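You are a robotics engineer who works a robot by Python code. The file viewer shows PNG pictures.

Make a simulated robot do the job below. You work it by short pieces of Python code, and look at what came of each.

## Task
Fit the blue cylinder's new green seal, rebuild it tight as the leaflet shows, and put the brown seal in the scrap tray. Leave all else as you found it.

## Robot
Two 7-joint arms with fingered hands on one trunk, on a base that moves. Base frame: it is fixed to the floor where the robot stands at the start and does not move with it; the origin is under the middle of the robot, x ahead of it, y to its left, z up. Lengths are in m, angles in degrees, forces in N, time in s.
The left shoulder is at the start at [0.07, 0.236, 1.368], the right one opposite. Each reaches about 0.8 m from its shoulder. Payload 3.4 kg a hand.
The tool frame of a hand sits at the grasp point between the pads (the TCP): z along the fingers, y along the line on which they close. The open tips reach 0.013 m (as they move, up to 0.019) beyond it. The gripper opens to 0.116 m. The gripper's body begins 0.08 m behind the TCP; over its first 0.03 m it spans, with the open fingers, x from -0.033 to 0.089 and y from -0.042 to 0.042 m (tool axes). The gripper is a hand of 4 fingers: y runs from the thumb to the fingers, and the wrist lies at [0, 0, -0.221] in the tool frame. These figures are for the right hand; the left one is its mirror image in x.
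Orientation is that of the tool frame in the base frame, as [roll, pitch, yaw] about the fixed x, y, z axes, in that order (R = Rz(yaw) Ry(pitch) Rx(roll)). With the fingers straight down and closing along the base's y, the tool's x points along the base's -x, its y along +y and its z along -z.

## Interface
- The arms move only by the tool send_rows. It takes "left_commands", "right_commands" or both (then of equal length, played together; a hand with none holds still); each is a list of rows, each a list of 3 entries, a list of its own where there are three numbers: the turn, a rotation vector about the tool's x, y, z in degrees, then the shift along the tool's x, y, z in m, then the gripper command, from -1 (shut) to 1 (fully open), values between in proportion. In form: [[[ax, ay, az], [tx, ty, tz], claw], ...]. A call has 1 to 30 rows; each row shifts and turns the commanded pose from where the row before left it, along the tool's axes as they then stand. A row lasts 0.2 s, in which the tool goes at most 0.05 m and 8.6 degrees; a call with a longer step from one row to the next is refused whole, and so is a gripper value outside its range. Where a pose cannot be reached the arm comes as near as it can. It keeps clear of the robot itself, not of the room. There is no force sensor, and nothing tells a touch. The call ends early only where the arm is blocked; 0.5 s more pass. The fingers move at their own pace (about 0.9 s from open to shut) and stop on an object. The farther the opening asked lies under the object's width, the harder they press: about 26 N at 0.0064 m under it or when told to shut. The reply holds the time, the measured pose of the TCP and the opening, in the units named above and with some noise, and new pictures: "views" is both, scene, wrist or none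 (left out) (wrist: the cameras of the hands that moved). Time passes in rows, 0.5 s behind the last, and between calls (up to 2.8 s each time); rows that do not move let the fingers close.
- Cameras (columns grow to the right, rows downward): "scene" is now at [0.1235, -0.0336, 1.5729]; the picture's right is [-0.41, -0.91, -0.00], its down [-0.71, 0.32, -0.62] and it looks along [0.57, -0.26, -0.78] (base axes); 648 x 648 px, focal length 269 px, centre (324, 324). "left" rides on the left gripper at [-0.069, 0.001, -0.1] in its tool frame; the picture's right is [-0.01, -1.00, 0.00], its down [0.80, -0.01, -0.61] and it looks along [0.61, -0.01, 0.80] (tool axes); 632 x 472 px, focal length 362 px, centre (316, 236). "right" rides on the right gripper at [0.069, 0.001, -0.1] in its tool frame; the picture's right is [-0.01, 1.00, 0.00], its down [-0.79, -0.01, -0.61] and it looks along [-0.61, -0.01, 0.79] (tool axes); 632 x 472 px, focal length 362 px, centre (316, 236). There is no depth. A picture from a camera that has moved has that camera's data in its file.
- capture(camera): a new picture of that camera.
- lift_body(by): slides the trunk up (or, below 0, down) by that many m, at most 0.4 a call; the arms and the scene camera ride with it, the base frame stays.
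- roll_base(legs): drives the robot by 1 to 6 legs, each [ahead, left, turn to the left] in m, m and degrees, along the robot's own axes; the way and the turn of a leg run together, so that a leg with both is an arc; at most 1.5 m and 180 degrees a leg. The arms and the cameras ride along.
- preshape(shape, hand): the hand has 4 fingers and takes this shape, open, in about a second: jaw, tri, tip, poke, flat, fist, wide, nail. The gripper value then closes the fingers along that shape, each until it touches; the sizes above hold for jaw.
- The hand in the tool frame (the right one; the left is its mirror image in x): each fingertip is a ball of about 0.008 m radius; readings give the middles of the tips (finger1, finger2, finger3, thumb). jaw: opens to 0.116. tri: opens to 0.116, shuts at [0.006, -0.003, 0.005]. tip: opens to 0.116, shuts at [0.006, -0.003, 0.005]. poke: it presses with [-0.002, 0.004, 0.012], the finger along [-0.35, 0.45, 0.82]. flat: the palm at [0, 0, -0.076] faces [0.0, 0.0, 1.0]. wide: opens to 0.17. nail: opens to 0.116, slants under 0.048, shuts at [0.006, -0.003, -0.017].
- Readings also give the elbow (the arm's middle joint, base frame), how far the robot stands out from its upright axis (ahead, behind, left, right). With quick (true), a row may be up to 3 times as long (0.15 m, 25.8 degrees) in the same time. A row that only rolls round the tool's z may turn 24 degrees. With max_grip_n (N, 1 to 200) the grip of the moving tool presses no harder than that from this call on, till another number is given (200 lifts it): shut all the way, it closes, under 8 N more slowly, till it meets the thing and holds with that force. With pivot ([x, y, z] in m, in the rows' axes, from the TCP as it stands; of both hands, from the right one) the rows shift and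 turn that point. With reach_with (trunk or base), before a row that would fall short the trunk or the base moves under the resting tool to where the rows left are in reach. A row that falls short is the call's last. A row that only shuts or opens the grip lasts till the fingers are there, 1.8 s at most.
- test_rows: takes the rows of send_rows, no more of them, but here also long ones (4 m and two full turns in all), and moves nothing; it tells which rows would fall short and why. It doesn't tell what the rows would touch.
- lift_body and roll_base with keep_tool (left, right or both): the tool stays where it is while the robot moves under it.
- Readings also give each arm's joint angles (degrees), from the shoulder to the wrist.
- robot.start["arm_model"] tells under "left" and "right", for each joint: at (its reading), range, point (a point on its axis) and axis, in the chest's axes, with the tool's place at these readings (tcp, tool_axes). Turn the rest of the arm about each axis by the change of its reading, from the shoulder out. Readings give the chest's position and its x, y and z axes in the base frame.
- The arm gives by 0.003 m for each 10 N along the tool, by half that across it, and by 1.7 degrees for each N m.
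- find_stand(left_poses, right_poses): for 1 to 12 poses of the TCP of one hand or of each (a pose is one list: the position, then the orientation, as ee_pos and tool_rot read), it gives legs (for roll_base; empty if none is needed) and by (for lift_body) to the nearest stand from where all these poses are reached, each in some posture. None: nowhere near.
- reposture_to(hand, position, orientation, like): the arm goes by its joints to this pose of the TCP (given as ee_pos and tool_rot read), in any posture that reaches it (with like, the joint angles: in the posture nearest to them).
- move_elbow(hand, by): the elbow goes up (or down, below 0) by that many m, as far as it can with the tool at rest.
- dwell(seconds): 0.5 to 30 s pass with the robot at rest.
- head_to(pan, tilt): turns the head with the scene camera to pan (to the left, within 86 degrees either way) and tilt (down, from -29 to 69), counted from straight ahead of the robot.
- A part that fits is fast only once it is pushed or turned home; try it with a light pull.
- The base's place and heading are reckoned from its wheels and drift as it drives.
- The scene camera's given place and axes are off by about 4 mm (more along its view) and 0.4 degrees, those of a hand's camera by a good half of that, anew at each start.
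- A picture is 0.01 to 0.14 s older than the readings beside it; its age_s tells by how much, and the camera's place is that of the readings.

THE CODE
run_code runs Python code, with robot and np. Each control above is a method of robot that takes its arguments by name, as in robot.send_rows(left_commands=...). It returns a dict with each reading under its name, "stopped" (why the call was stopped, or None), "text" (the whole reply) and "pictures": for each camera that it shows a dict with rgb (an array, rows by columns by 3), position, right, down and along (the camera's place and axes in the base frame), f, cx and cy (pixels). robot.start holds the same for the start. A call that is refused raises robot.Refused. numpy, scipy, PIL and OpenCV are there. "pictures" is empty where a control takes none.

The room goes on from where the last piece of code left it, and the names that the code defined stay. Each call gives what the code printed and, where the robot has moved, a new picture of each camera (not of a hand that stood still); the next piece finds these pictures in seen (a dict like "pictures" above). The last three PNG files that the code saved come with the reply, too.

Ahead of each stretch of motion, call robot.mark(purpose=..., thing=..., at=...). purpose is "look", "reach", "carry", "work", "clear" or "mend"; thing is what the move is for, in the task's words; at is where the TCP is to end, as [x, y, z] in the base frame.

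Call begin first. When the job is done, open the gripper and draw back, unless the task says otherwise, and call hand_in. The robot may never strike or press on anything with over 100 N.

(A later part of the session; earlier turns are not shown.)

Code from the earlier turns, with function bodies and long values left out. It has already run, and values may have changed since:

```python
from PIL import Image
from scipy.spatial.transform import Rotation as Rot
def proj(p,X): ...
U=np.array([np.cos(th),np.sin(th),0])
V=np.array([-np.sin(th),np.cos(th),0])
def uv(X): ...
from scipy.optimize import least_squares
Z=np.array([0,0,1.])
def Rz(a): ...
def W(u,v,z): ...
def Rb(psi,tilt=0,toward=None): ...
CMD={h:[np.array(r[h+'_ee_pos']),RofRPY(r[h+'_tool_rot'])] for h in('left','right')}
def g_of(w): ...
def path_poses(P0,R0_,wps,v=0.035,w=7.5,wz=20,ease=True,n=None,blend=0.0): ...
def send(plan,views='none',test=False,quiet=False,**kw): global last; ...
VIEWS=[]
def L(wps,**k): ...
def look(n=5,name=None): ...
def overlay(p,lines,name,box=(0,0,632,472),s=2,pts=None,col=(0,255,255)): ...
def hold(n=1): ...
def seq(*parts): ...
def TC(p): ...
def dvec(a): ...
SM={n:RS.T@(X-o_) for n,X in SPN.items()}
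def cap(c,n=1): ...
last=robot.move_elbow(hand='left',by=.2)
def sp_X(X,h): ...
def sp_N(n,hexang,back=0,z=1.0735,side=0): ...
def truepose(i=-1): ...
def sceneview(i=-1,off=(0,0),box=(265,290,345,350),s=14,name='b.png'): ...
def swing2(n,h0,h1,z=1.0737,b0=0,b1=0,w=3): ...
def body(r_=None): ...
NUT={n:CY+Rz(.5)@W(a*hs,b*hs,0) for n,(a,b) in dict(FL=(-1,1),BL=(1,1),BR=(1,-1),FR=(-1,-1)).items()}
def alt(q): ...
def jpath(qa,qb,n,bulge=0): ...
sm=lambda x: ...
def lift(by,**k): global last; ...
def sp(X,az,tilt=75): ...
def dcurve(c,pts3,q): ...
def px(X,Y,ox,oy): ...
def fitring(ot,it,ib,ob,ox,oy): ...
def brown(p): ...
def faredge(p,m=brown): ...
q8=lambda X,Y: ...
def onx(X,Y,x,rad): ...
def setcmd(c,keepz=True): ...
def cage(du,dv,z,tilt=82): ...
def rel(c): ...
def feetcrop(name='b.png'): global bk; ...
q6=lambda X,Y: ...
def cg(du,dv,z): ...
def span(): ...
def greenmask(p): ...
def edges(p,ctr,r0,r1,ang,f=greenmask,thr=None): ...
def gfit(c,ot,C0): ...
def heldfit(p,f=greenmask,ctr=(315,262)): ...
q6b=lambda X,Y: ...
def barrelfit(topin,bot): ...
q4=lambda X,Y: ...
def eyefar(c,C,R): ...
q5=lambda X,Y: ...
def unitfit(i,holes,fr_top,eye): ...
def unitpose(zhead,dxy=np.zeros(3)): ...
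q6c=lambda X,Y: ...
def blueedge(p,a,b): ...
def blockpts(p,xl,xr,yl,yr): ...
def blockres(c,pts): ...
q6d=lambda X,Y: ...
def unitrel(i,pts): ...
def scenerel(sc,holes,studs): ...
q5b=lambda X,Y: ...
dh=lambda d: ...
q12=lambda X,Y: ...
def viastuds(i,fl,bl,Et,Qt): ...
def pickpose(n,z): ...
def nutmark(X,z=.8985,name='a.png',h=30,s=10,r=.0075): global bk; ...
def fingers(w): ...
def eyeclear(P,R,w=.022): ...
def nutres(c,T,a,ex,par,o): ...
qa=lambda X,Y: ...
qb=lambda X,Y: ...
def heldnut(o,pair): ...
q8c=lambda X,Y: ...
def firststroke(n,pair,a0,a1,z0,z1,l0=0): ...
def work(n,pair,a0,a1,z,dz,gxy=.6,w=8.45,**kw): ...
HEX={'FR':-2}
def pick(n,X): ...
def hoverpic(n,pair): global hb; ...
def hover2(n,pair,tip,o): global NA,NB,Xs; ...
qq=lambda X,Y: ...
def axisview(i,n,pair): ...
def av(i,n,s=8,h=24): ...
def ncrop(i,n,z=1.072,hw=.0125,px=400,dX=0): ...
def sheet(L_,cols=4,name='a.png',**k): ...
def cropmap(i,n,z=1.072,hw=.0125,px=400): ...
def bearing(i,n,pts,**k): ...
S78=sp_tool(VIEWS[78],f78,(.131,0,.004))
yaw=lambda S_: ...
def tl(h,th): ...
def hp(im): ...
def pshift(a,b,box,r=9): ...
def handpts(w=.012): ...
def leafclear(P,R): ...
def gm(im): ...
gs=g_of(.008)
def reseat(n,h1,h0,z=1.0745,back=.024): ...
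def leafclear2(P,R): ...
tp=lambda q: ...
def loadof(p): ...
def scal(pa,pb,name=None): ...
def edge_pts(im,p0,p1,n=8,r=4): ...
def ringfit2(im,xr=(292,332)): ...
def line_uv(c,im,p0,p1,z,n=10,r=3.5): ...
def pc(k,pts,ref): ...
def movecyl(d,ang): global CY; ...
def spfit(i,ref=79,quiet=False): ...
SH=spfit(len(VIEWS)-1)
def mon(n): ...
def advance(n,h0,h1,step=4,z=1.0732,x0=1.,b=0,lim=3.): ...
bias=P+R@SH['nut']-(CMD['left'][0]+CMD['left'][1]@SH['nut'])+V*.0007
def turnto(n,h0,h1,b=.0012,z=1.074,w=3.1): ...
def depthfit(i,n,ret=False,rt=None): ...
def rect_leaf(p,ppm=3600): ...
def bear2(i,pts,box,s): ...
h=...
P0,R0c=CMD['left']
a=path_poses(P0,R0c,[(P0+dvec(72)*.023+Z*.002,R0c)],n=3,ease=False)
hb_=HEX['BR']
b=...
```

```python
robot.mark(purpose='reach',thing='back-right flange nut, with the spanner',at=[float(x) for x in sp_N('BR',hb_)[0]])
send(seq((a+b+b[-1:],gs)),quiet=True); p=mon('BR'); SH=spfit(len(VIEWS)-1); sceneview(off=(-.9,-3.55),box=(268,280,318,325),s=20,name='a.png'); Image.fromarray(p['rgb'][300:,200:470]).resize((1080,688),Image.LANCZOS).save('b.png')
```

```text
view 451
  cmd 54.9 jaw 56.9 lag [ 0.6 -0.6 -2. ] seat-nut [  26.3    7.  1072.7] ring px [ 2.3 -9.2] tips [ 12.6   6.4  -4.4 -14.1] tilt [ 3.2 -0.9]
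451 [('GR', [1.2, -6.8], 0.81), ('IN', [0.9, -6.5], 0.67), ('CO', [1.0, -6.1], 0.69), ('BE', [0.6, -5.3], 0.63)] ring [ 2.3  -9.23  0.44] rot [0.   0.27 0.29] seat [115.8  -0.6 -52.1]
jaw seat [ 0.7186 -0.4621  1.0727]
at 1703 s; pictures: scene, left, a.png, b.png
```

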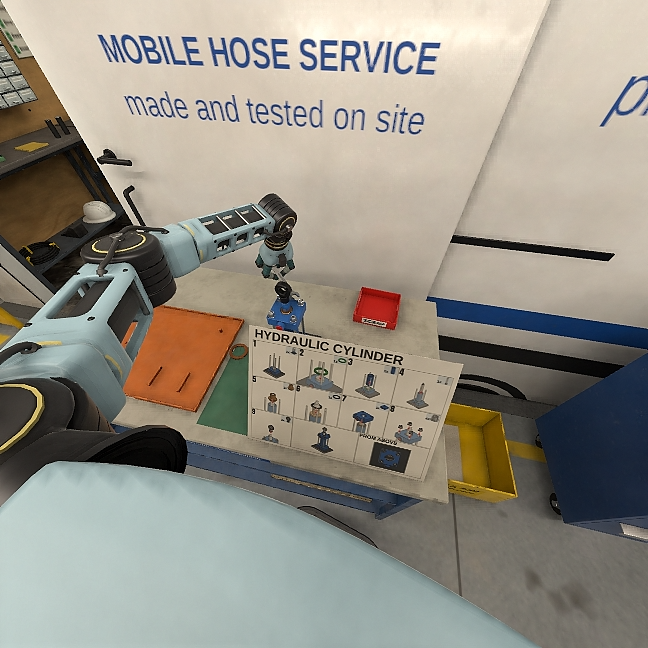

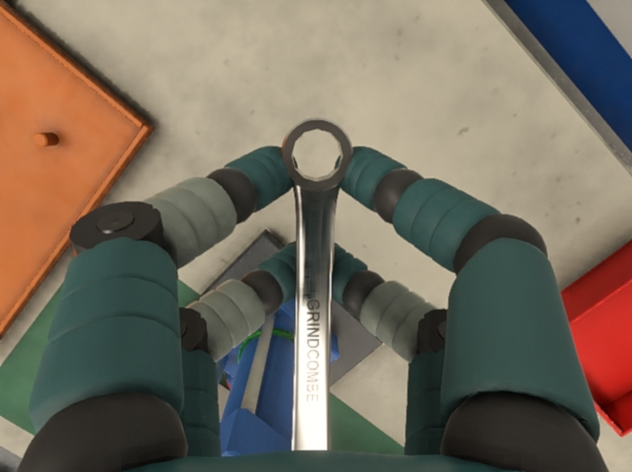

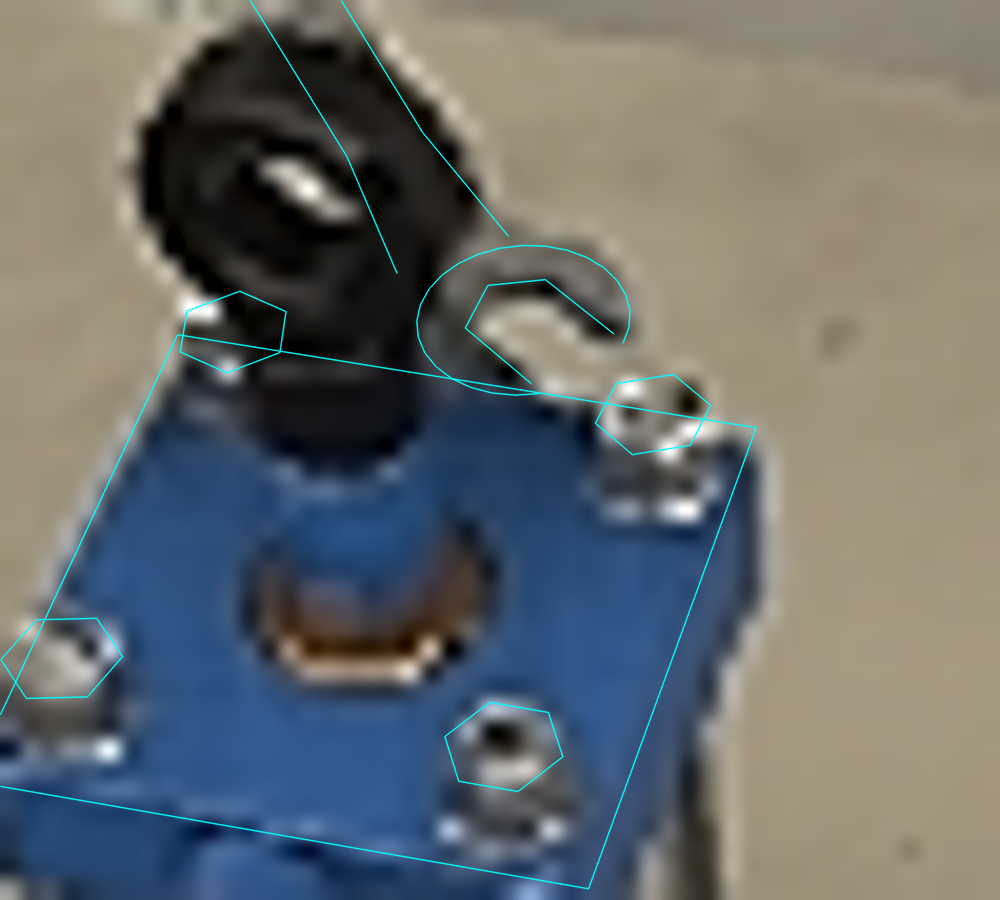

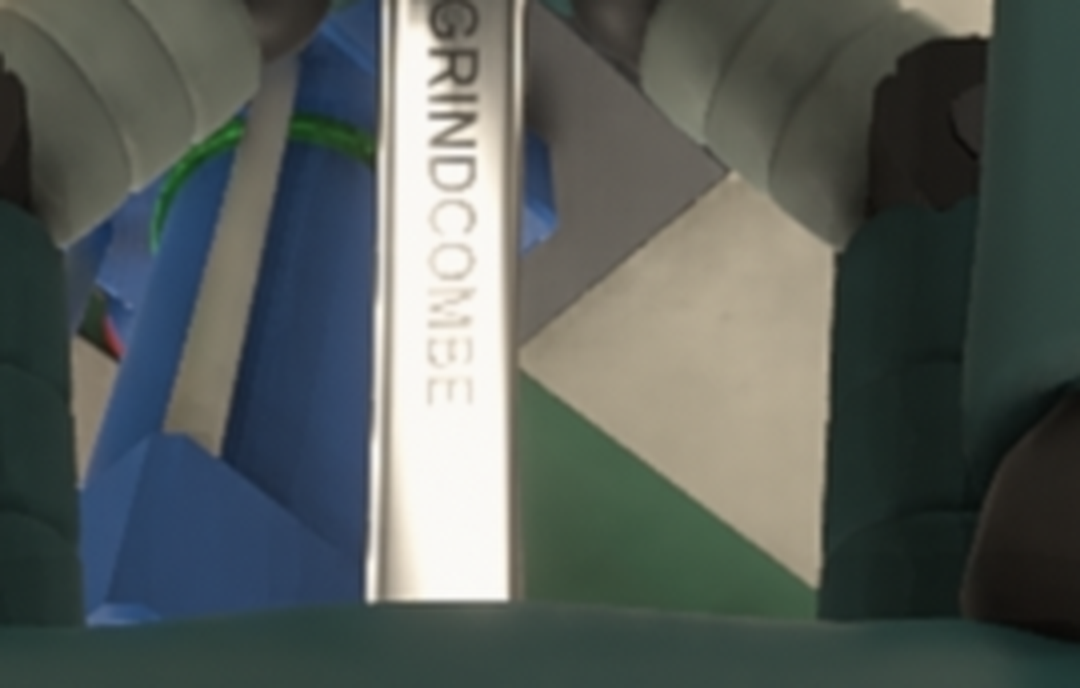

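```python
P,R=truepose(); bias=P+R@SH['nut']-(CMD['left'][0]+CMD['left'][1]@SH['nut']); print(uv(bias)*1000)
robot.mark(purpose='work',thing='tighten the back-right flange nut with the spanner',at=[float(x) for x in sp_N('BR',20)[0]])
on=path_poses(*CMD['left'],[sp_N('BR',hb_,.019,1.0735),sp_N('BR',hb_,.0008,1.0735)],v=.006)
send(seq((on+on[-1:],gs)),quiet=True); p=mon('BR'); sceneview(off=(-.9,-3.55),box=(275,282,318,318),s=20,name='a.png')
e=(truepose()[0]+truepose()[1]@p['S']['nut']-NUT['BR']); print(np.round([e@dvec(hb_)*1000,e@dvec(hb_+90)*1000],1))
if abs(e@dvec(hb_))<.0035: h=advance('BR',hb_,hb_-65,step=5,z=1.0738,x0=1.5,b=.001,lim=3.8)
```

```text
[ 2.2989 -0.2917 -2.4467]
view 452
  cmd 54.9 jaw 56.0 lag [-0.7  1.7  1.1] seat-nut [  -6.1   -0.9 1085.3] ring px [ 2.3 12.9] tips [ 6.7  8.3 -7.4 -9.2] tilt [ 3. -1.]
jaw seat [ 0.7023 -0.4836  1.0735]
[-6.1  0.7]
at 1705 s; pictures: scene, left, a.png
```

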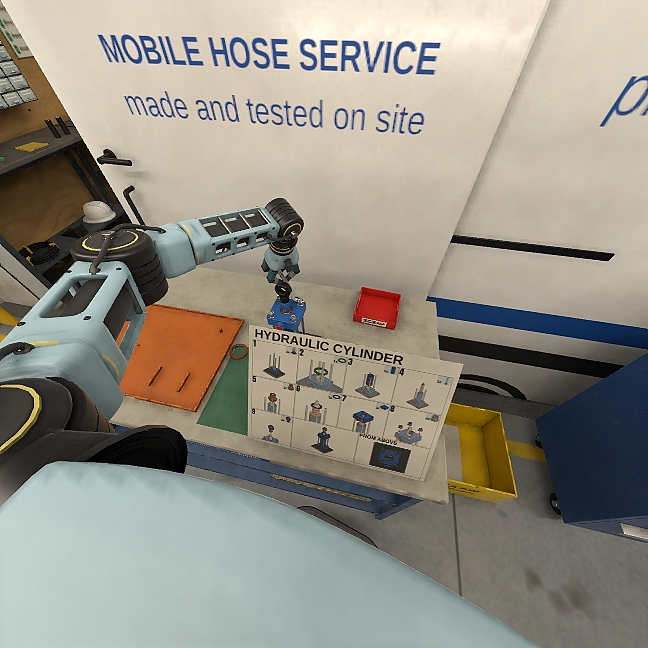

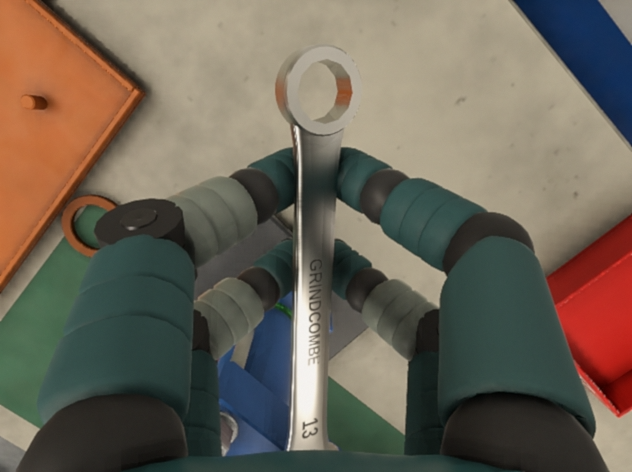

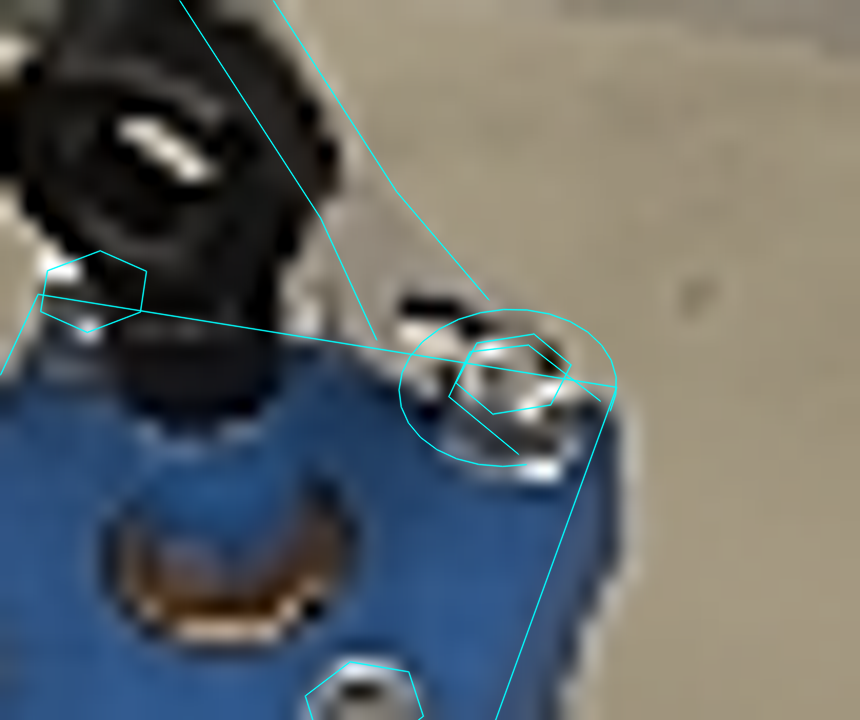

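```python
p=look(8); i=len(VIEWS)-1; print(last['left_grip_width'],last['left_fingertips'])
a_=overlay(p,[],None,(265,35,370,145),7); b_=overlay(p,[],None,(280,245,350,460),4.4); h_=max(a_.shape[0],b_.shape[0]); pad=lambda im:np.vstack([im,np.zeros((h_-im.shape[0],im.shape[1],3),np.uint8)])
c_=overlay(p,[],None,(255,140,375,320),4.4)
Image.fromarray(np.hstack([pad(a_),pad(b_),pad(c_)])).save('a.png'); print(a_.shape,b_.shape)
sc=cap('scene',14); overlay(sc,[],'b.png',(262,262,318,318),18)
```

```text
view 453
0.0062 [[-0.0189, 0.0067, 0.003], [0.0189, 0.0083, 0.0022], [0.0191, -0.0074, 0.0032], [-0.0172, -0.0092, 0.0041]]
(770, 735, 3) (946, 308, 3)
at 1705 s; pictures: a.png, b.png
```

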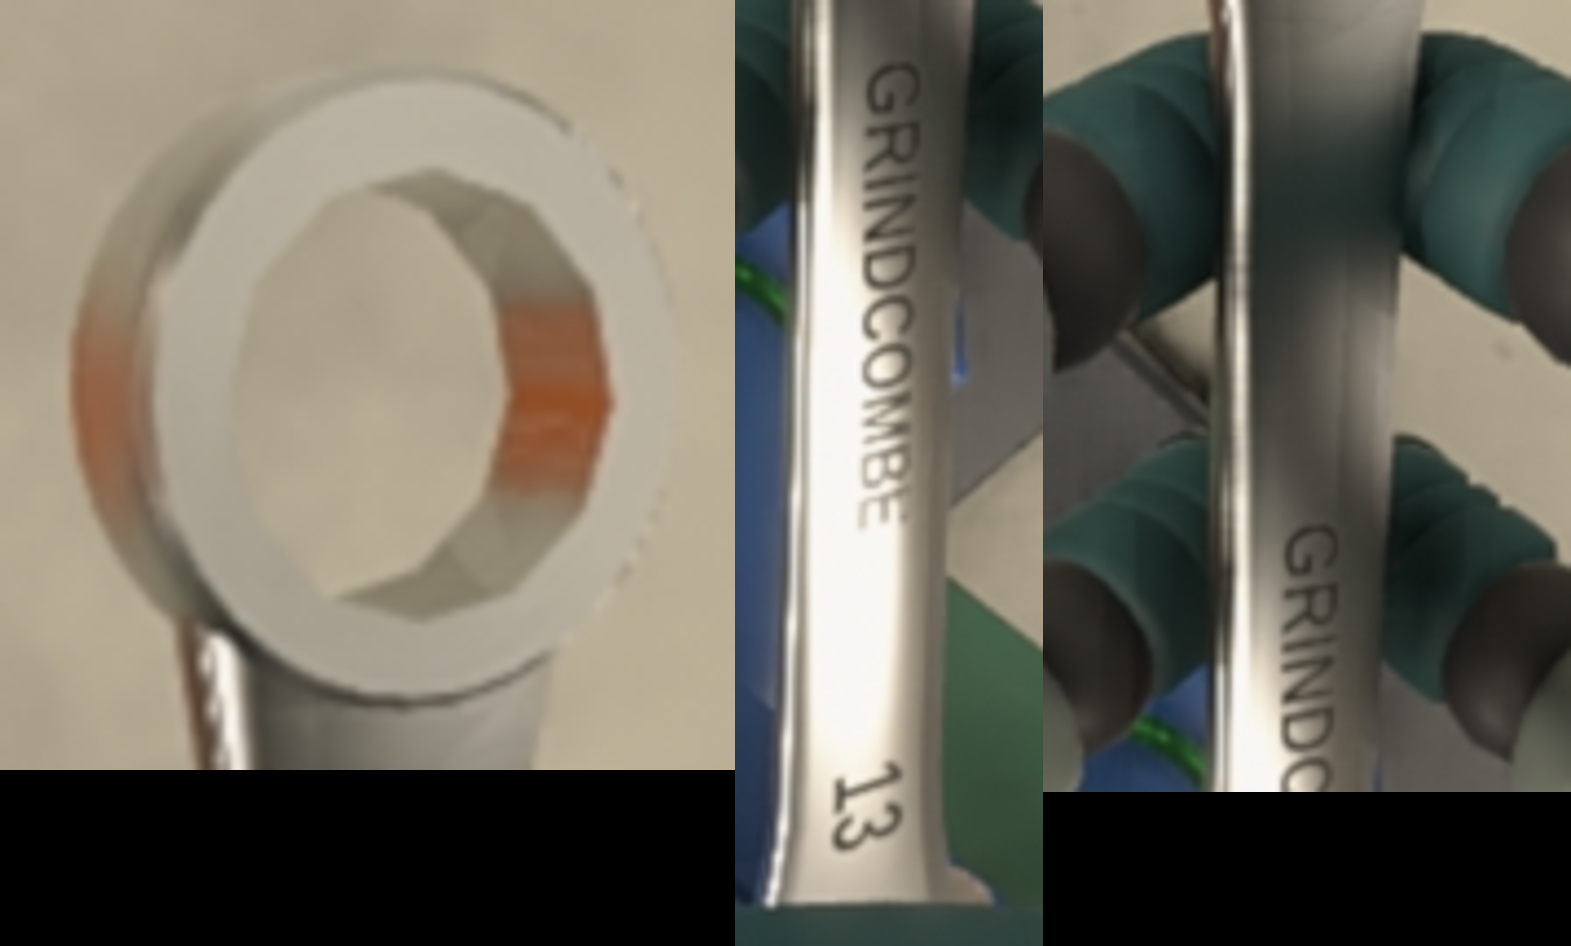

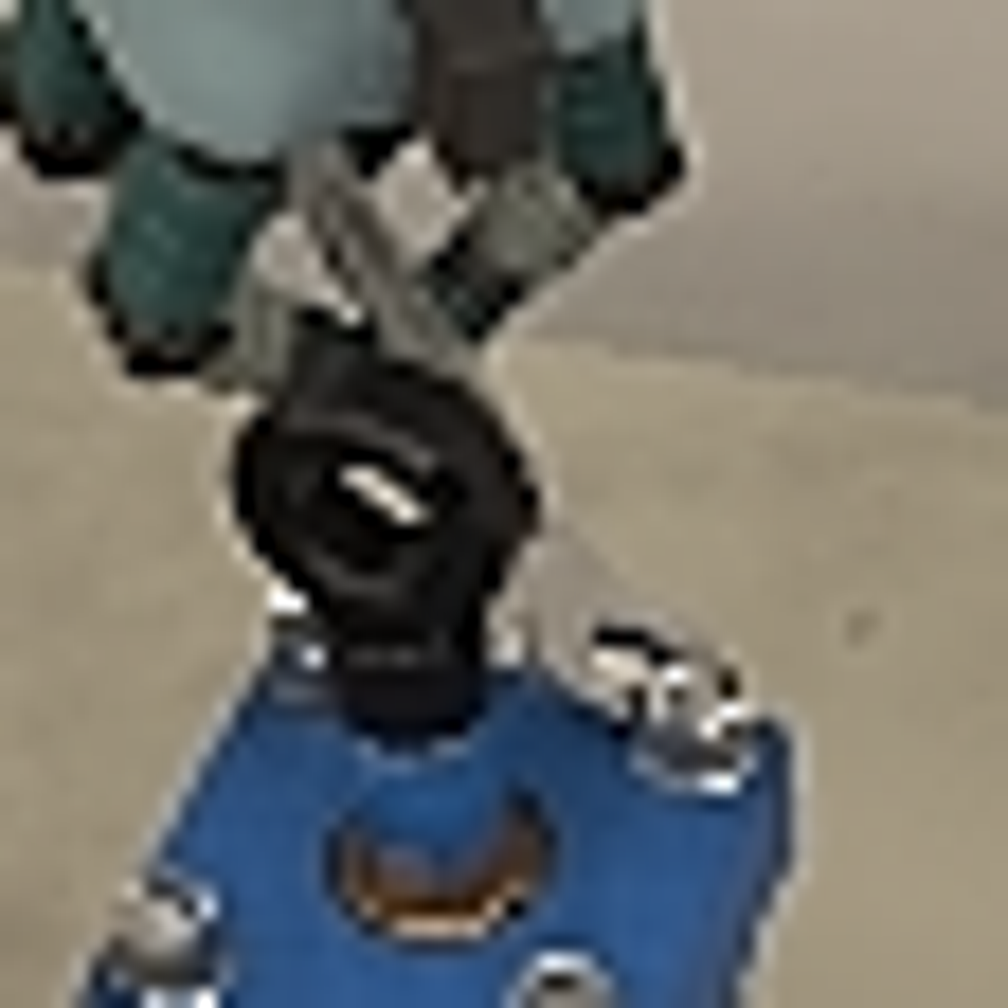

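```python
def sp_full(p,f,x0):
    tc=TC(p); Rn=np.diag([-1.,1,-1]); T=lambda x,X:Rot.from_rotvec(x[3:]).apply(Rn@X)+x[:3]
    s=least_squares(lambda x:np.concatenate([(proj(tc,T(x,SM[n]))-c_)/.5 for n,c_ in f.items()]),x0,x_scale=1e-3); o={n:T(s.x,X) for n,X in SM.items()}; o['o']=s.x[:3]; o['R']=Rot.from_rotvec(s.x[3:]).as_matrix()@Rn
    print('rot',np.degrees(s.x[3:]).round(1),'res',np.abs(s.fun*.5).max().round(1),'nut',(o['nut']*1000).round(1),'rc',(o['rc']*1000).round(1))
    for xx in(-.019,.019): k=(xx-o['o'][0])/o['R'][0,0]; print('  at pair x',xx,'spanner x',round(k,4),'y,z',((o['o']+o['R'][:,0]*k)[1:]*1000).round(1))
    return o
f453={k:(265+x/7,35+y/7) for k,(x,y) in dict(rF=(438,168),rR=(612,405),rN=(418,622),rL=(232,385)).items()}
f453.update({k:(280+(x-735)/4.4,245+y/4.4) for k,(x,y) in dict(G=(893,62),Eb=(860,527),Et=(907,530),s1=(840,768)).items()})
SN=sp_full(VIEWS[453],f453,np.array([.11,0,-.03,.3,.2,0]))
P,R=truepose(); Rw=R@SN['R']; print('seat',uv(P+R@SN['nut']),'ring',uv(P+R@SN['rc']),'axis',uv(Rw[:,0]).round(3),'y',uv(Rw[:,1]).round(3),'normal',uv(Rw[:,2]).round(3)); print([ (k,uv(P+R@SN[k]).round(4)) for k in('sTA','sTC')],uv(NUT['BR']))
SHold=SH; SH=SN; VIEWS[453]['scene']=sc; sceneview(453,off=(-.9,-3.55),box=(268,268,318,318),s=20,name='a.png')
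```

```text
rot [12.6 14.9  0.9] res 2.2 nut [100.9   0.4 -43.6] rc [-44.7  -2.4  -6.8]
  at pair x -0.019 spanner x 0.1248 y,z [-2.3 -8.7]
  at pair x 0.019 spanner x 0.0854 y,z [ -0.6 -18.7]
seat [ 0.7143 -0.4715  1.0709] ring [ 0.827  -0.3737  1.0878] axis [0.768 0.633 0.103] y [-0.605  0.768 -0.21 ] normal [-0.212  0.099  0.972]
[('sTA', array([ 0.7029, -0.4759,  1.0691])), ('sTC', array([ 0.7142, -0.4837,  1.072 ]))] [ 0.7029 -0.4843  0.    ]
jaw seat [ 0.7143 -0.4715  1.0709]
at 1705 s; pictures: a.png
```

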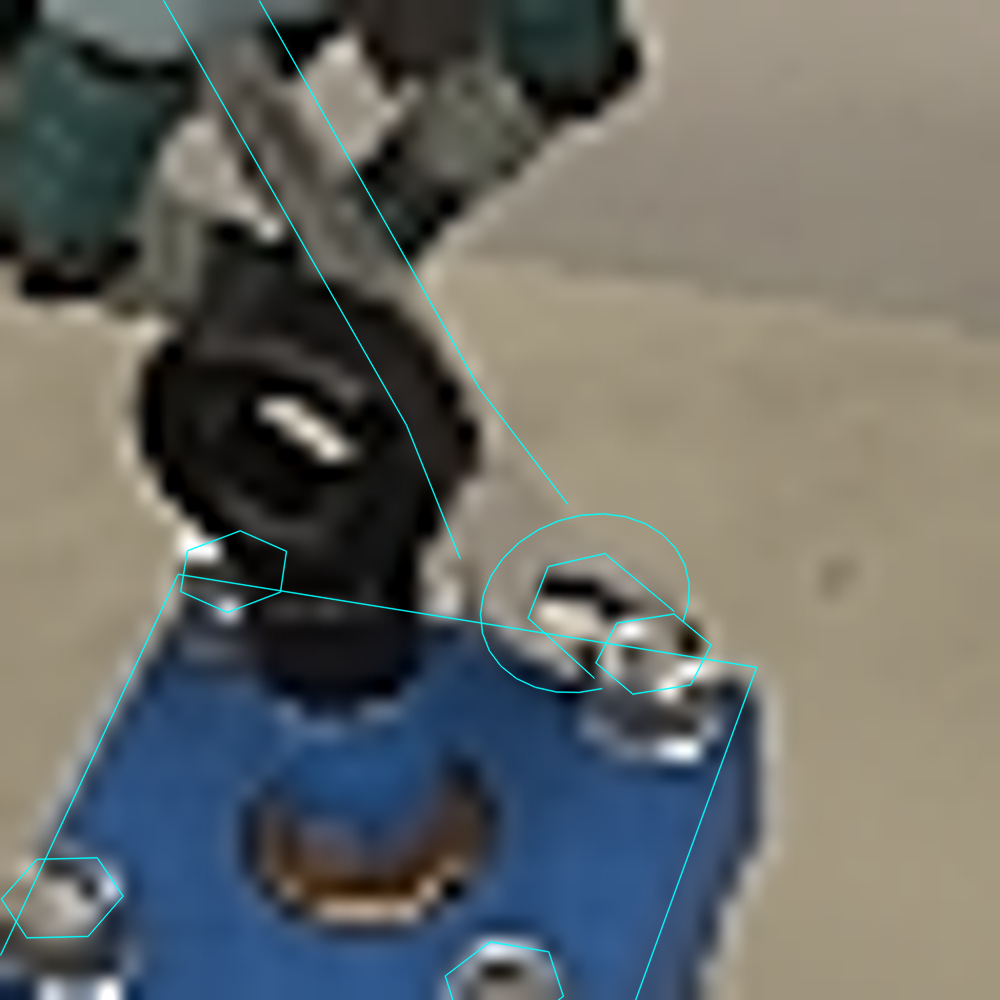

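```python
def sp_full2(p,pts,x0):
    tc=TC(p); Rn=np.diag([-1.,1,-1]); T=lambda x,X:Rot.from_rotvec(x[3:6]).apply(Rn@X)+x[:3]
    s=least_squares(lambda x:np.concatenate([(proj(tc,T(x,X))-c_)/sg for X,c_,sg in pts]),x0,x_scale=1e-3); o={n:T(s.x,X) for n,X in SM.items()}; o['o']=s.x[:3]; o['R']=Rot.from_rotvec(s.x[3:6]).as_matrix()@Rn
    print('rot',np.degrees(s.x[3:]).round(1),'res',[(proj(tc,T(s.x,X))-c_).round(1).tolist() for X,c_,sg in pts],'\nnut',(o['nut']*1000).round(1),'rc',(o['rc']*1000).round(1))
    for xx in(-.019,.019): k=(xx-o['o'][0])/o['R'][0,0]; print('  at pair x',xx,'spanner x',round(k,4),'y,z',((o['o']+o['R'][:,0]*k)[1:]*1000).round(1))
    return o
rp=lambda x,y:np.array([265+x/7,35+y/7]); lp_=lambda x,y:np.array([280+(x-735)/4.4,245+y/4.4]); rc_=np.array([.1501,0,.0049]); rk=lambda a,z=0:rc_+np.array([.0072*np.cos(np.radians(a)),.0072*np.sin(np.radians(a)),z])
pts=[(rk(0),rp(438,168),.4),(rk(-30),rp(530,204),.4),(rk(-60),rp(594,288),.4),(rk(-90),rp(612,405),.4),(rk(-120),rp(580,515),.5),(rk(-150),rp(507,594),.5),(rk(180),rp(418,622),.4),(rk(90),rp(232,385),.6),(rk(60),rp(258,275),.6),(rk(30),rp(340,196),.6),(rk(-90,-.0095),rp(510,392),.6),
     (SM['G'],lp_(893,62),.7),(SM['Eb'],lp_(860,527),.7),(SM['Et'],lp_(907,530),.7),(SM['s1'],lp_(840,768),1.5)]
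SN=sp_full2(VIEWS[453],pts,np.array([.11,0,-.03,.4,.2,0]))
Rw=R@SN['R']; print('seat',uv(P+R@SN['nut']),'ring',uv(P+R@SN['rc']),'axis',uv(Rw[:,0]).round(3),'normal',uv(Rw[:,2]).round(3)); print([ (k,uv(P+R@SN[k]).round(4)) for k in('sTA','sTC')])
SH=SN; sceneview(453,off=(-.9,-3.55),box=(268,268,318,318),s=20,name='a.png')
Image.fromarray(np.hstack([overlay(VIEWS[406],[proj(TC(VIEWS[406]),np.array([S78['s1'],S78['s1']+[.0001,0,0]]))],None,(295,370,335,400),14),overlay(VIEWS[453],[],None,(290,412,330,442),14)])).save('b.png')
```

```text
rot [-20.3  13.4   4.2] res [[-0.2, -0.0], [0.4, 0.2], [0.4, 0.7], [0.2, -0.0], [0.2, -0.5], [0.4, -0.8], [-0.3, -0.8], [-0.7, 1.3], [-0.1, 0.4], [-0.8, -0.3], [-0.6, 0.1], [0.3, 0.7], [-0.1, 1.2], [-0.2, -2.0], [-0.6, 2.3]] 
nut [101.5  -0.4 -41.2] rc [-45.1  -2.5  -8.3]
  at pair x -0.019 spanner x 0.1243 y,z [ -0.  -10.1]
  at pair x 0.019 spanner x 0.0852 y,z [  1.2 -19.5]
seat [ 0.715  -0.4719  1.0684] ring [ 0.8269 -0.3739  1.0893] axis [0.758 0.642 0.118] normal [ 0.145 -0.341  0.929]
[('sTA', array([ 0.7037, -0.4768,  1.0686])), ('sTC', array([ 0.7152, -0.4833,  1.064 ]))]
jaw seat [ 0.715  -0.4719  1.0684]
at 1705 s; pictures: a.png, b.png
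```

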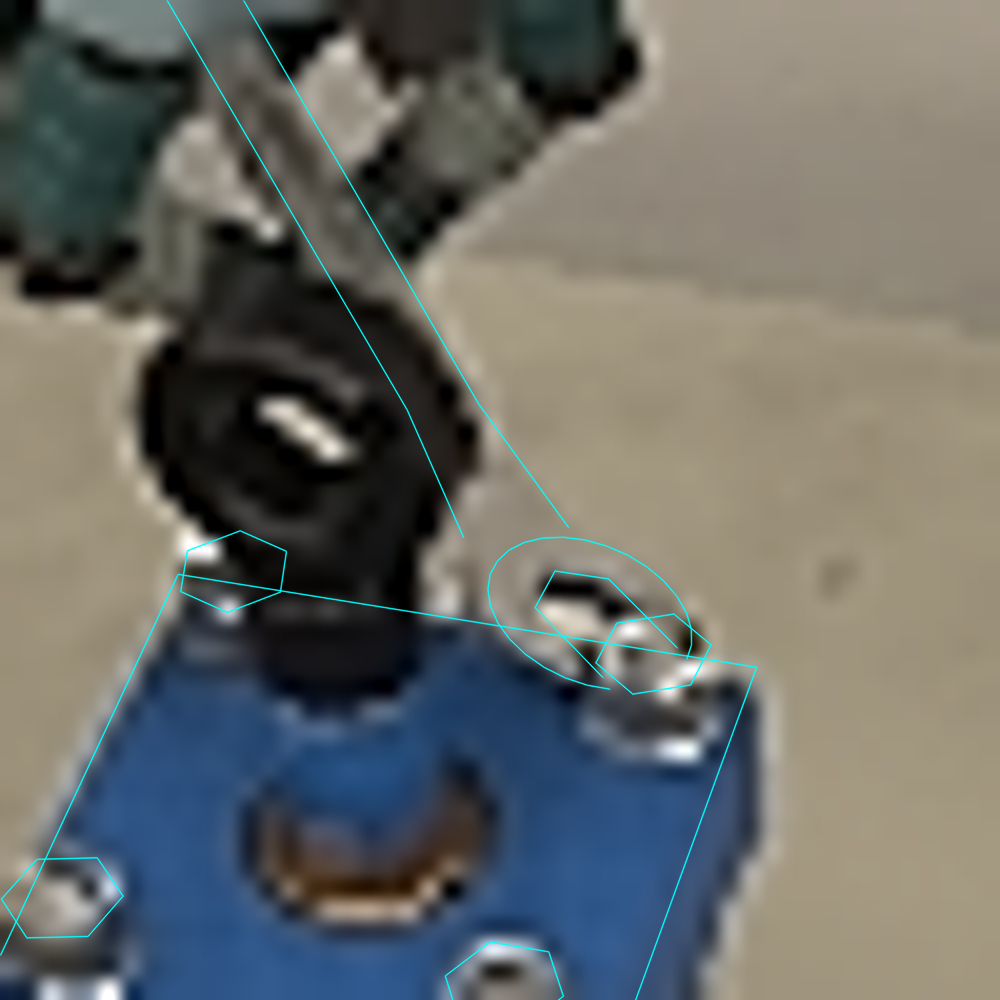

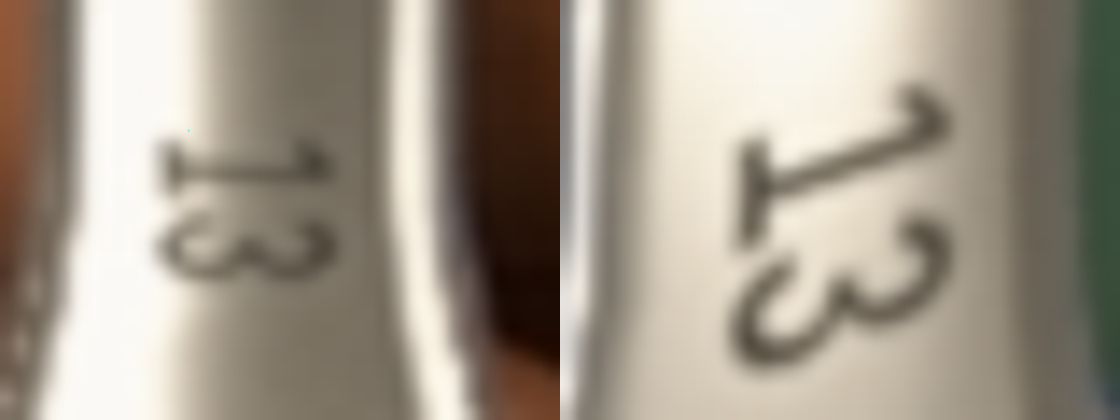

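```python
P0,R0c=CMD['left']; ax=Rw[:,0]; Pn=P0-ax*.020
robot.mark(purpose='mend',thing='spanner, slipped in the fingers',at=[float(x) for x in Pn])
for k,d in enumerate((.007,.020)):
    Pn=P0-ax*d; L([(Pn,R0c)],n=3 if k==0 else 5,quiet=True,ease=False); body(); p=look(5); print(last['left_grip_width'],last['left_fingertips'])
    if np.abs(np.array(last['chest axes'])[2,:2]*1000-[3.1,-.9]).max()>2: print('force'); break
p['scene']=cap('scene',10); overlay(p['scene'],[],'b.png',(262,262,318,318),16); Image.fromarray(np.hstack([VIEWS[k]['rgb'][:,180:450] for k in(453,-2,-1)])).resize((1620,944),Image.LANCZOS).save('a.png')
```

```text
1706.1 err [ 1.5  0.8 -0.5] chest [ 0.117  -0.6509  1.3682] [-0.0331, -0.6636, -24.9] tilt [ 3.1 -0.9]
view 454
0.0051 [[-0.019, 0.0103, 0.0046], [0.0185, 0.0117, 0.004], [0.0186, -0.0102, 0.0039], [-0.0175, -0.0108, 0.0049]]
1707.5 err [ 0.8  1.5 -1. ] chest [ 0.1169 -0.6509  1.3682] [-0.0331, -0.6636, -24.9] tilt [ 3.1 -1. ]
view 455
0.0046 [[-0.019, 0.0103, 0.0046], [0.0185, 0.0117, 0.004], [0.0186, -0.0102, 0.0039], [-0.0175, -0.0108, 0.0049]]
at 1707 s; pictures: scene, left, b.png, a.png
```

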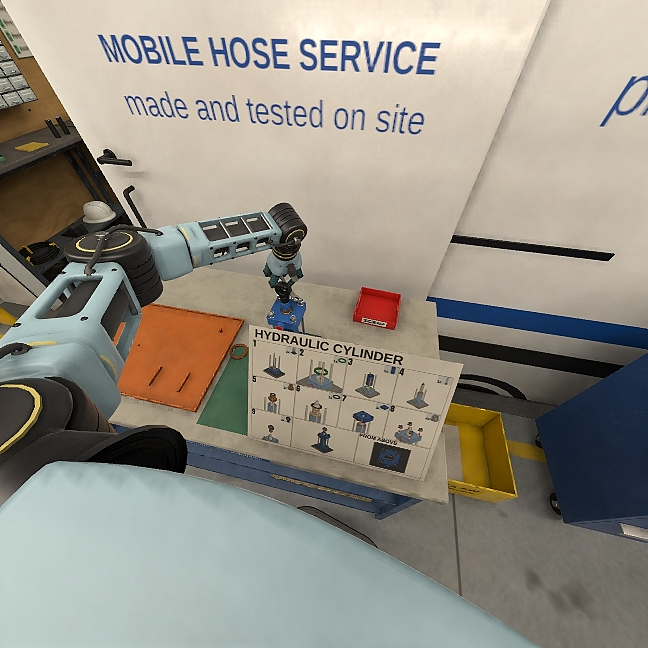

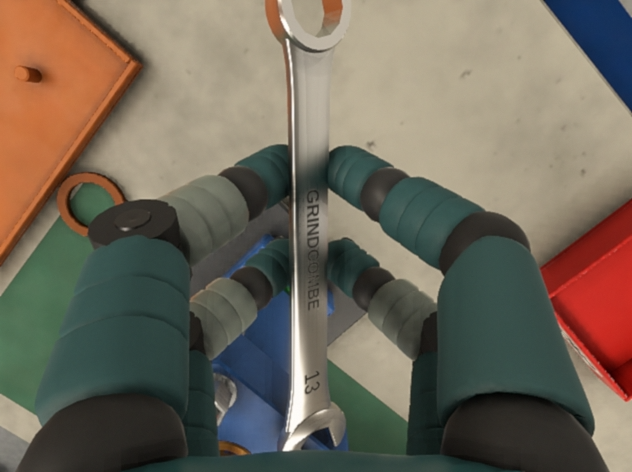

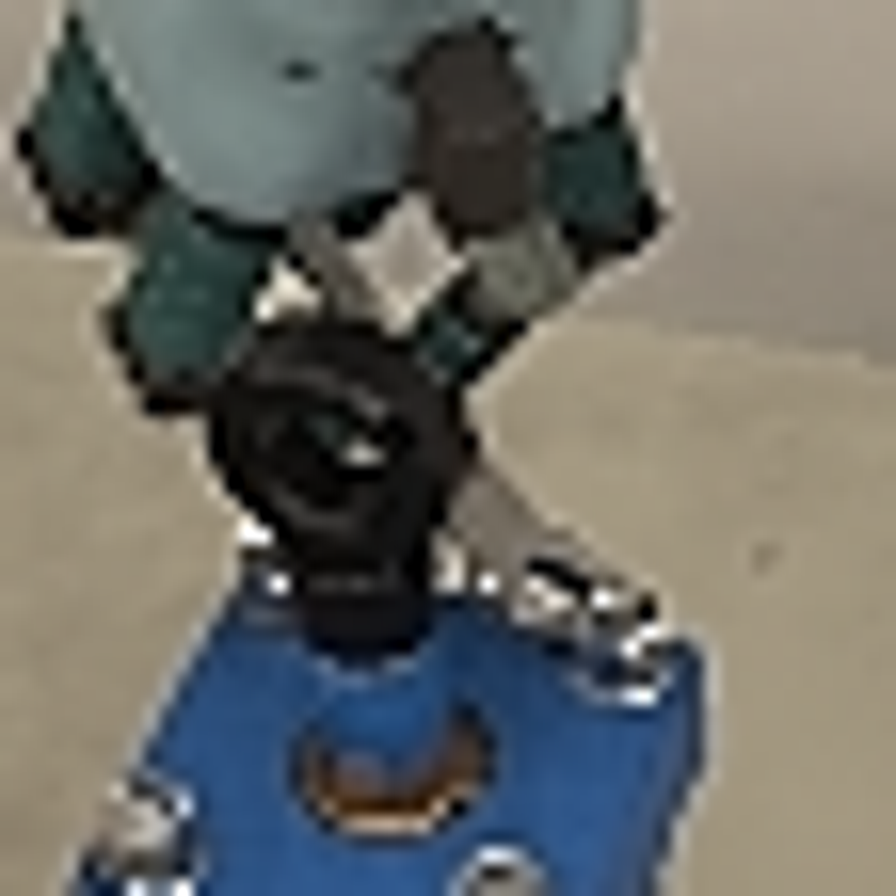

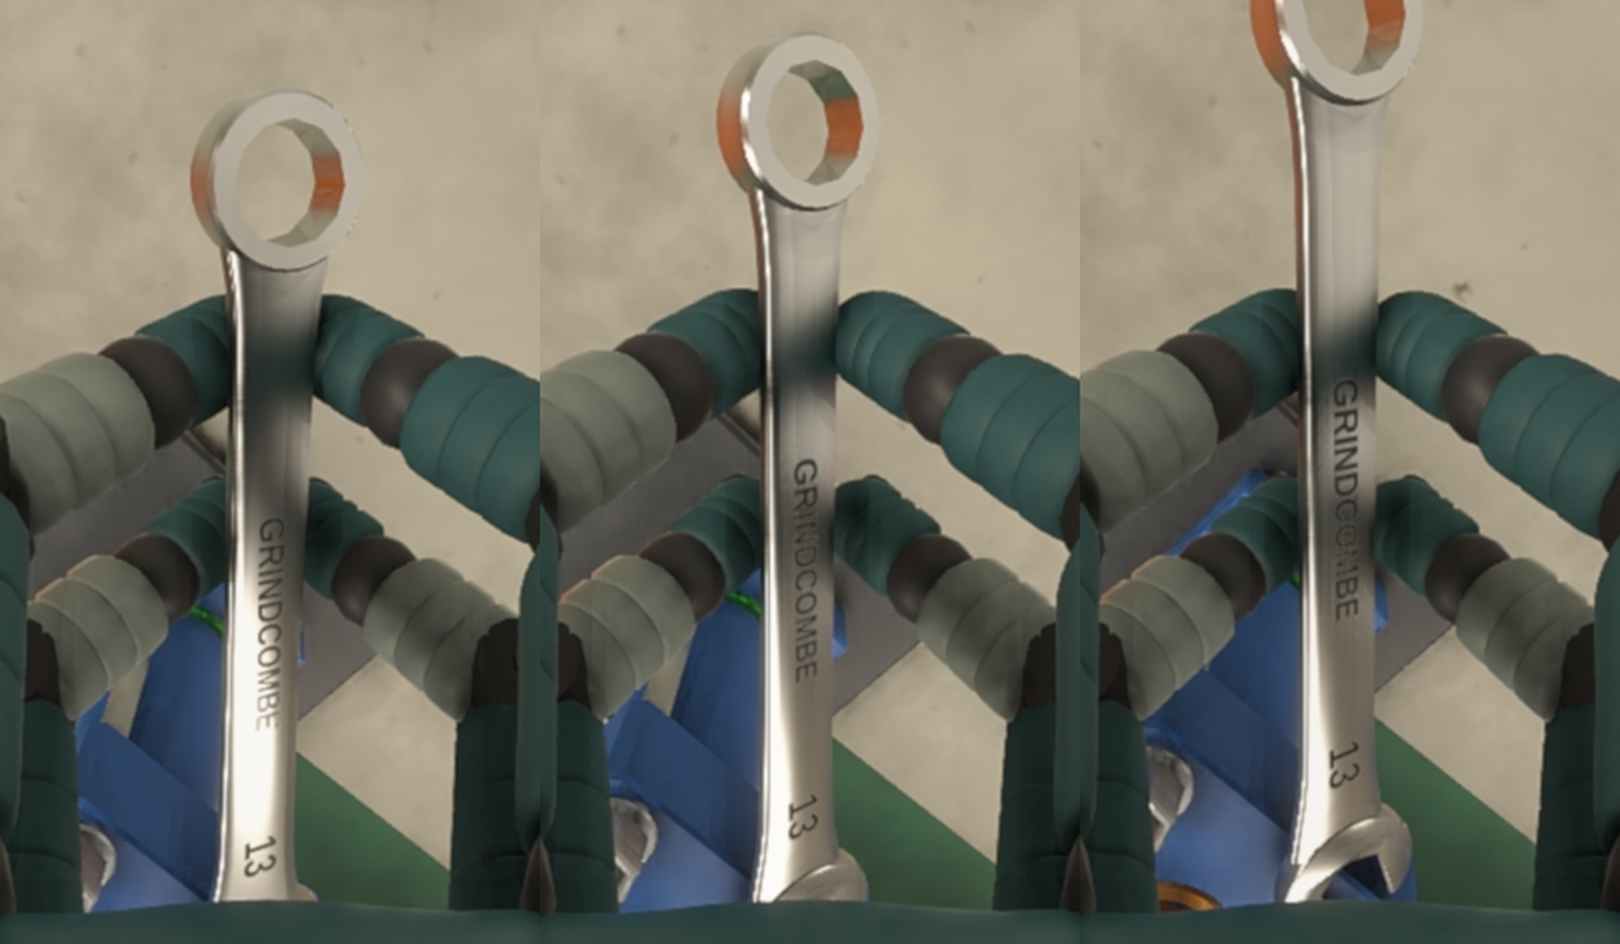

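```python
gcr=g_of(.002)
P0,R0c=CMD['left']; Xn_=np.array([-.019,0,-.008]); C0=P0+R0c@Xn_; hs=np.degrees(np.arctan2(ax@V,ax@U)); tilt0=np.degrees(np.arccos(-R0c[2,2])); print(hs,tilt0,uv(C0))
def pitched(C,dt,dyaw=0): R=Rz(dyaw)@R0c@Rot.from_euler('y',dt,degrees=True).as_matrix(); return (C-R@Xn_,R)
print([np.degrees(np.arccos(-pitched(C0,s)[1][2,2])).round(1) for s in(-8,8)])
sg=-1 if np.arccos(-pitched(C0,-8)[1][2,2])<np.arccos(-pitched(C0,8)[1][2,2]) else 1
up=[pitched(C0+Z*z-dvec(hs)*f,sg*d) for z,d,f in((.001,2.5,0),(.002,5.5,.0005),(.004,8.5,.001),(.008,11,.001),(.016,12,.001),(.028,12,0))]
t=send(seq((up,gcr)),test=True)
```

```text
40.269889324761344 20.165751834888077 [ 0.7915 -0.4016  1.0786]
[np.float64(28.2), np.float64(12.2)]
every row is in reach
left fingertips at the last pose, as now bent (base frame): [[0.681, -0.553, 1.093], [0.648, -0.572, 1.088], [0.659, -0.59, 1.089], [0.69, -0.572, 1.093]]
at 1707 s; pictures: scene
```

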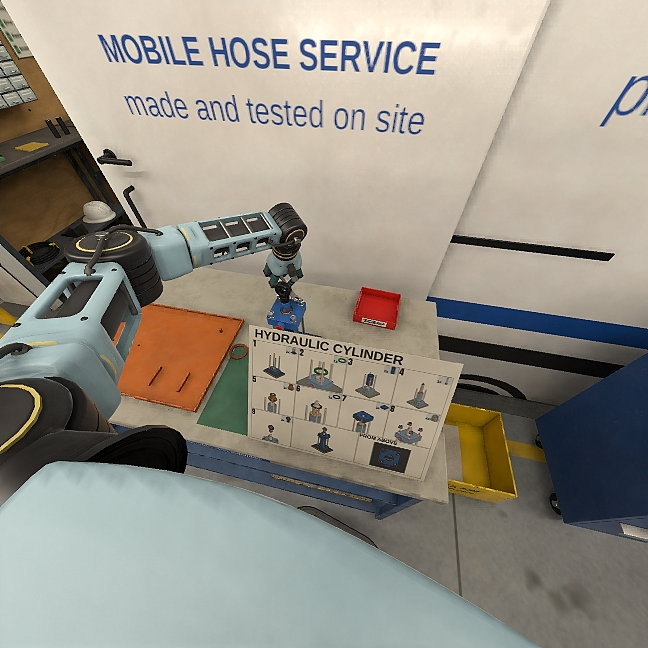

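```python
gcr=g_of(.0045)
send(seq((hold(1),gcr),(up[:4],gcr)),max_grip_n=2,quiet=True); p=look(4); print(last['left_grip_width'],last['left_fingertips'])
p['scene']=cap('scene',8); overlay(p['scene'],[],'b.png',(262,262,318,318),16); Image.fromarray(np.hstack([VIEWS[k]['rgb'][:,180:450] for k in(-2,-1)])).resize((1080,944),Image.LANCZOS).save('a.png')
```

```text
view 456
0.0026 [[-0.0185, 0.0103, 0.0048], [0.0191, 0.0082, 0.0036], [0.0187, -0.009, 0.0048], [-0.0188, -0.0099, 0.0054]]
at 1709 s; pictures: scene, left, b.png, a.png
```

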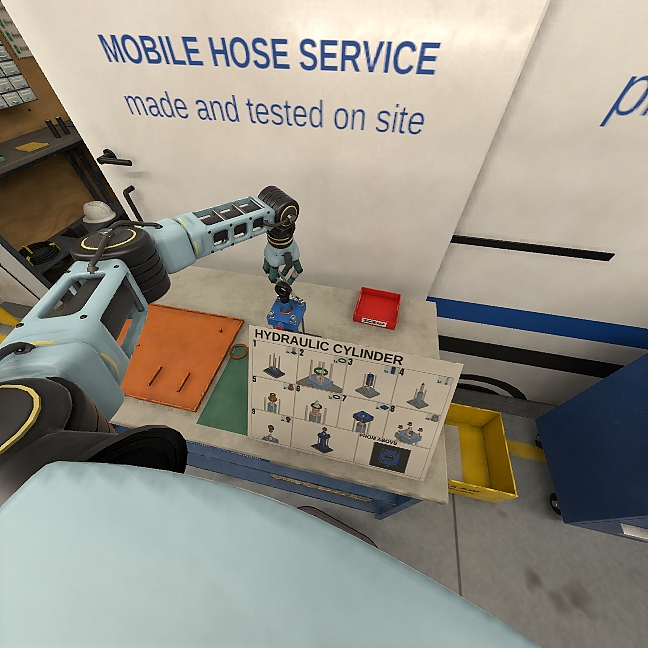

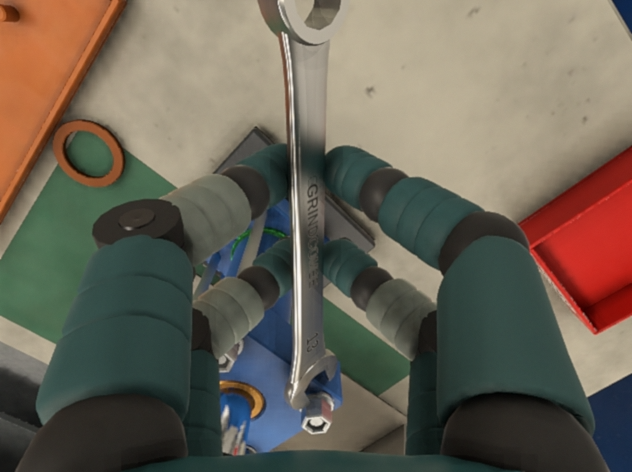

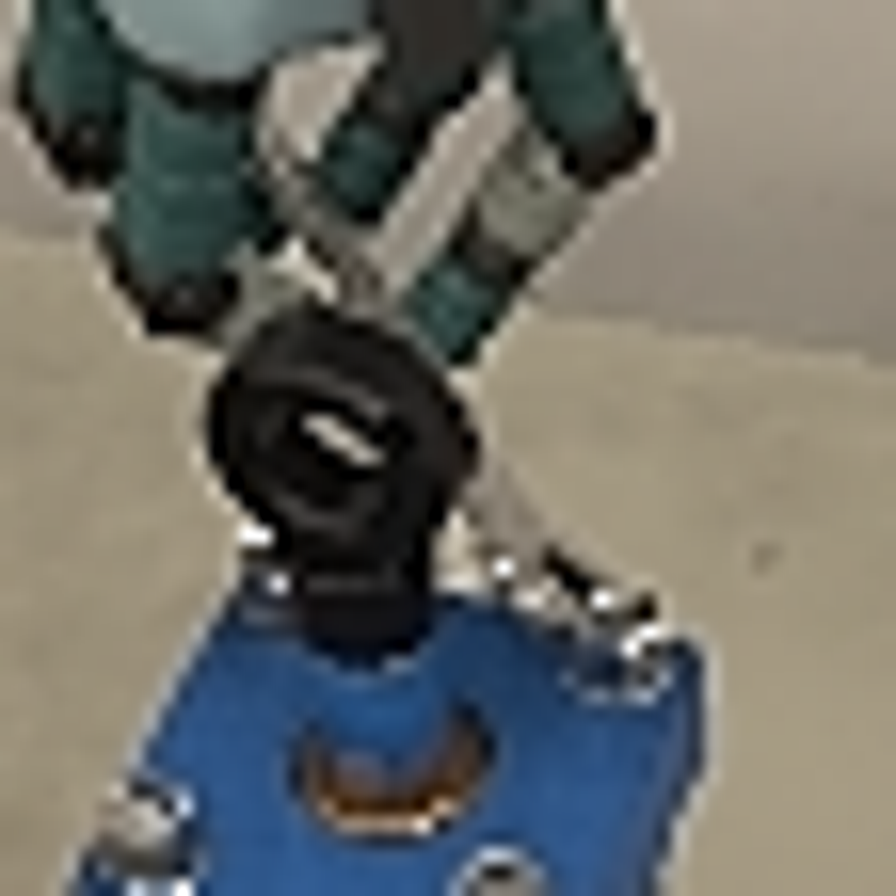

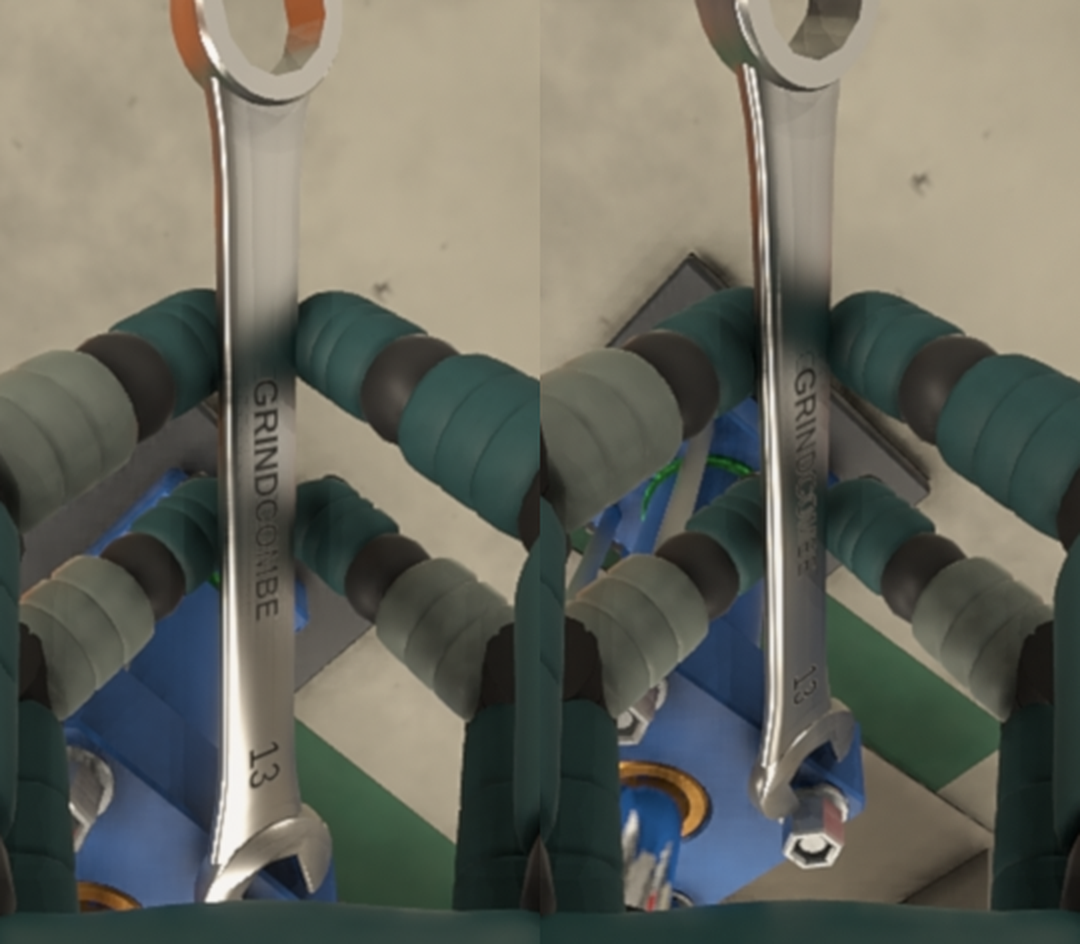

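```python
Pc,Rc=CMD['left']; Pl,Rl_=pitched(C0+Z*.026+dvec(hs)*.002,sg*13)
Tr=(W(.499,-.1025,.928)-bias*[1,1,0],Rb(90))
way=path_poses(Pc,Rc,[(Pl,Rl_),(W(.775,-.365,1.112),Rb(46,7,226)),(W(.745,-.29,1.105),Rb(60,3,240)),(W(.60,-.16,1.02),Rb(82)),(Tr[0]+Z*.03,Tr[1]),Tr],v=.024,w=5,blend=1.3)
print(len(way),[uv(P+R@np.array([.083,0,-.008])).round(3).tolist() for P,R in way[:14]],Rb(46,7,226)[:,2],Rl_[:,2])
t=send(seq((way,gcr)),test=True)
```

```text
25 [[0.717, -0.468, 1.082], [0.717, -0.459, 1.095], [0.717, -0.447, 1.111], [0.717, -0.431, 1.122], [0.715, -0.415, 1.127], [0.712, -0.399, 1.125], [0.708, -0.381, 1.121], [0.702, -0.365, 1.115], [0.692, -0.35, 1.108], [0.679, -0.337, 1.099], [0.666, -0.325, 1.089], [0.654, -0.312, 1.079], [0.641, -0.299, 1.069], [0.629, -0.286, 1.06]] [-0.1017 -0.0671 -0.9925] [ 0.1142  0.0509 -0.9922]
every row is in reach
left fingertips at the last pose, as now bent (base frame): [[0.452, -0.188, 0.925], [0.446, -0.225, 0.926], [0.463, -0.229, 0.926], [0.471, -0.193, 0.925]]
at 1709 s; pictures: scene
```

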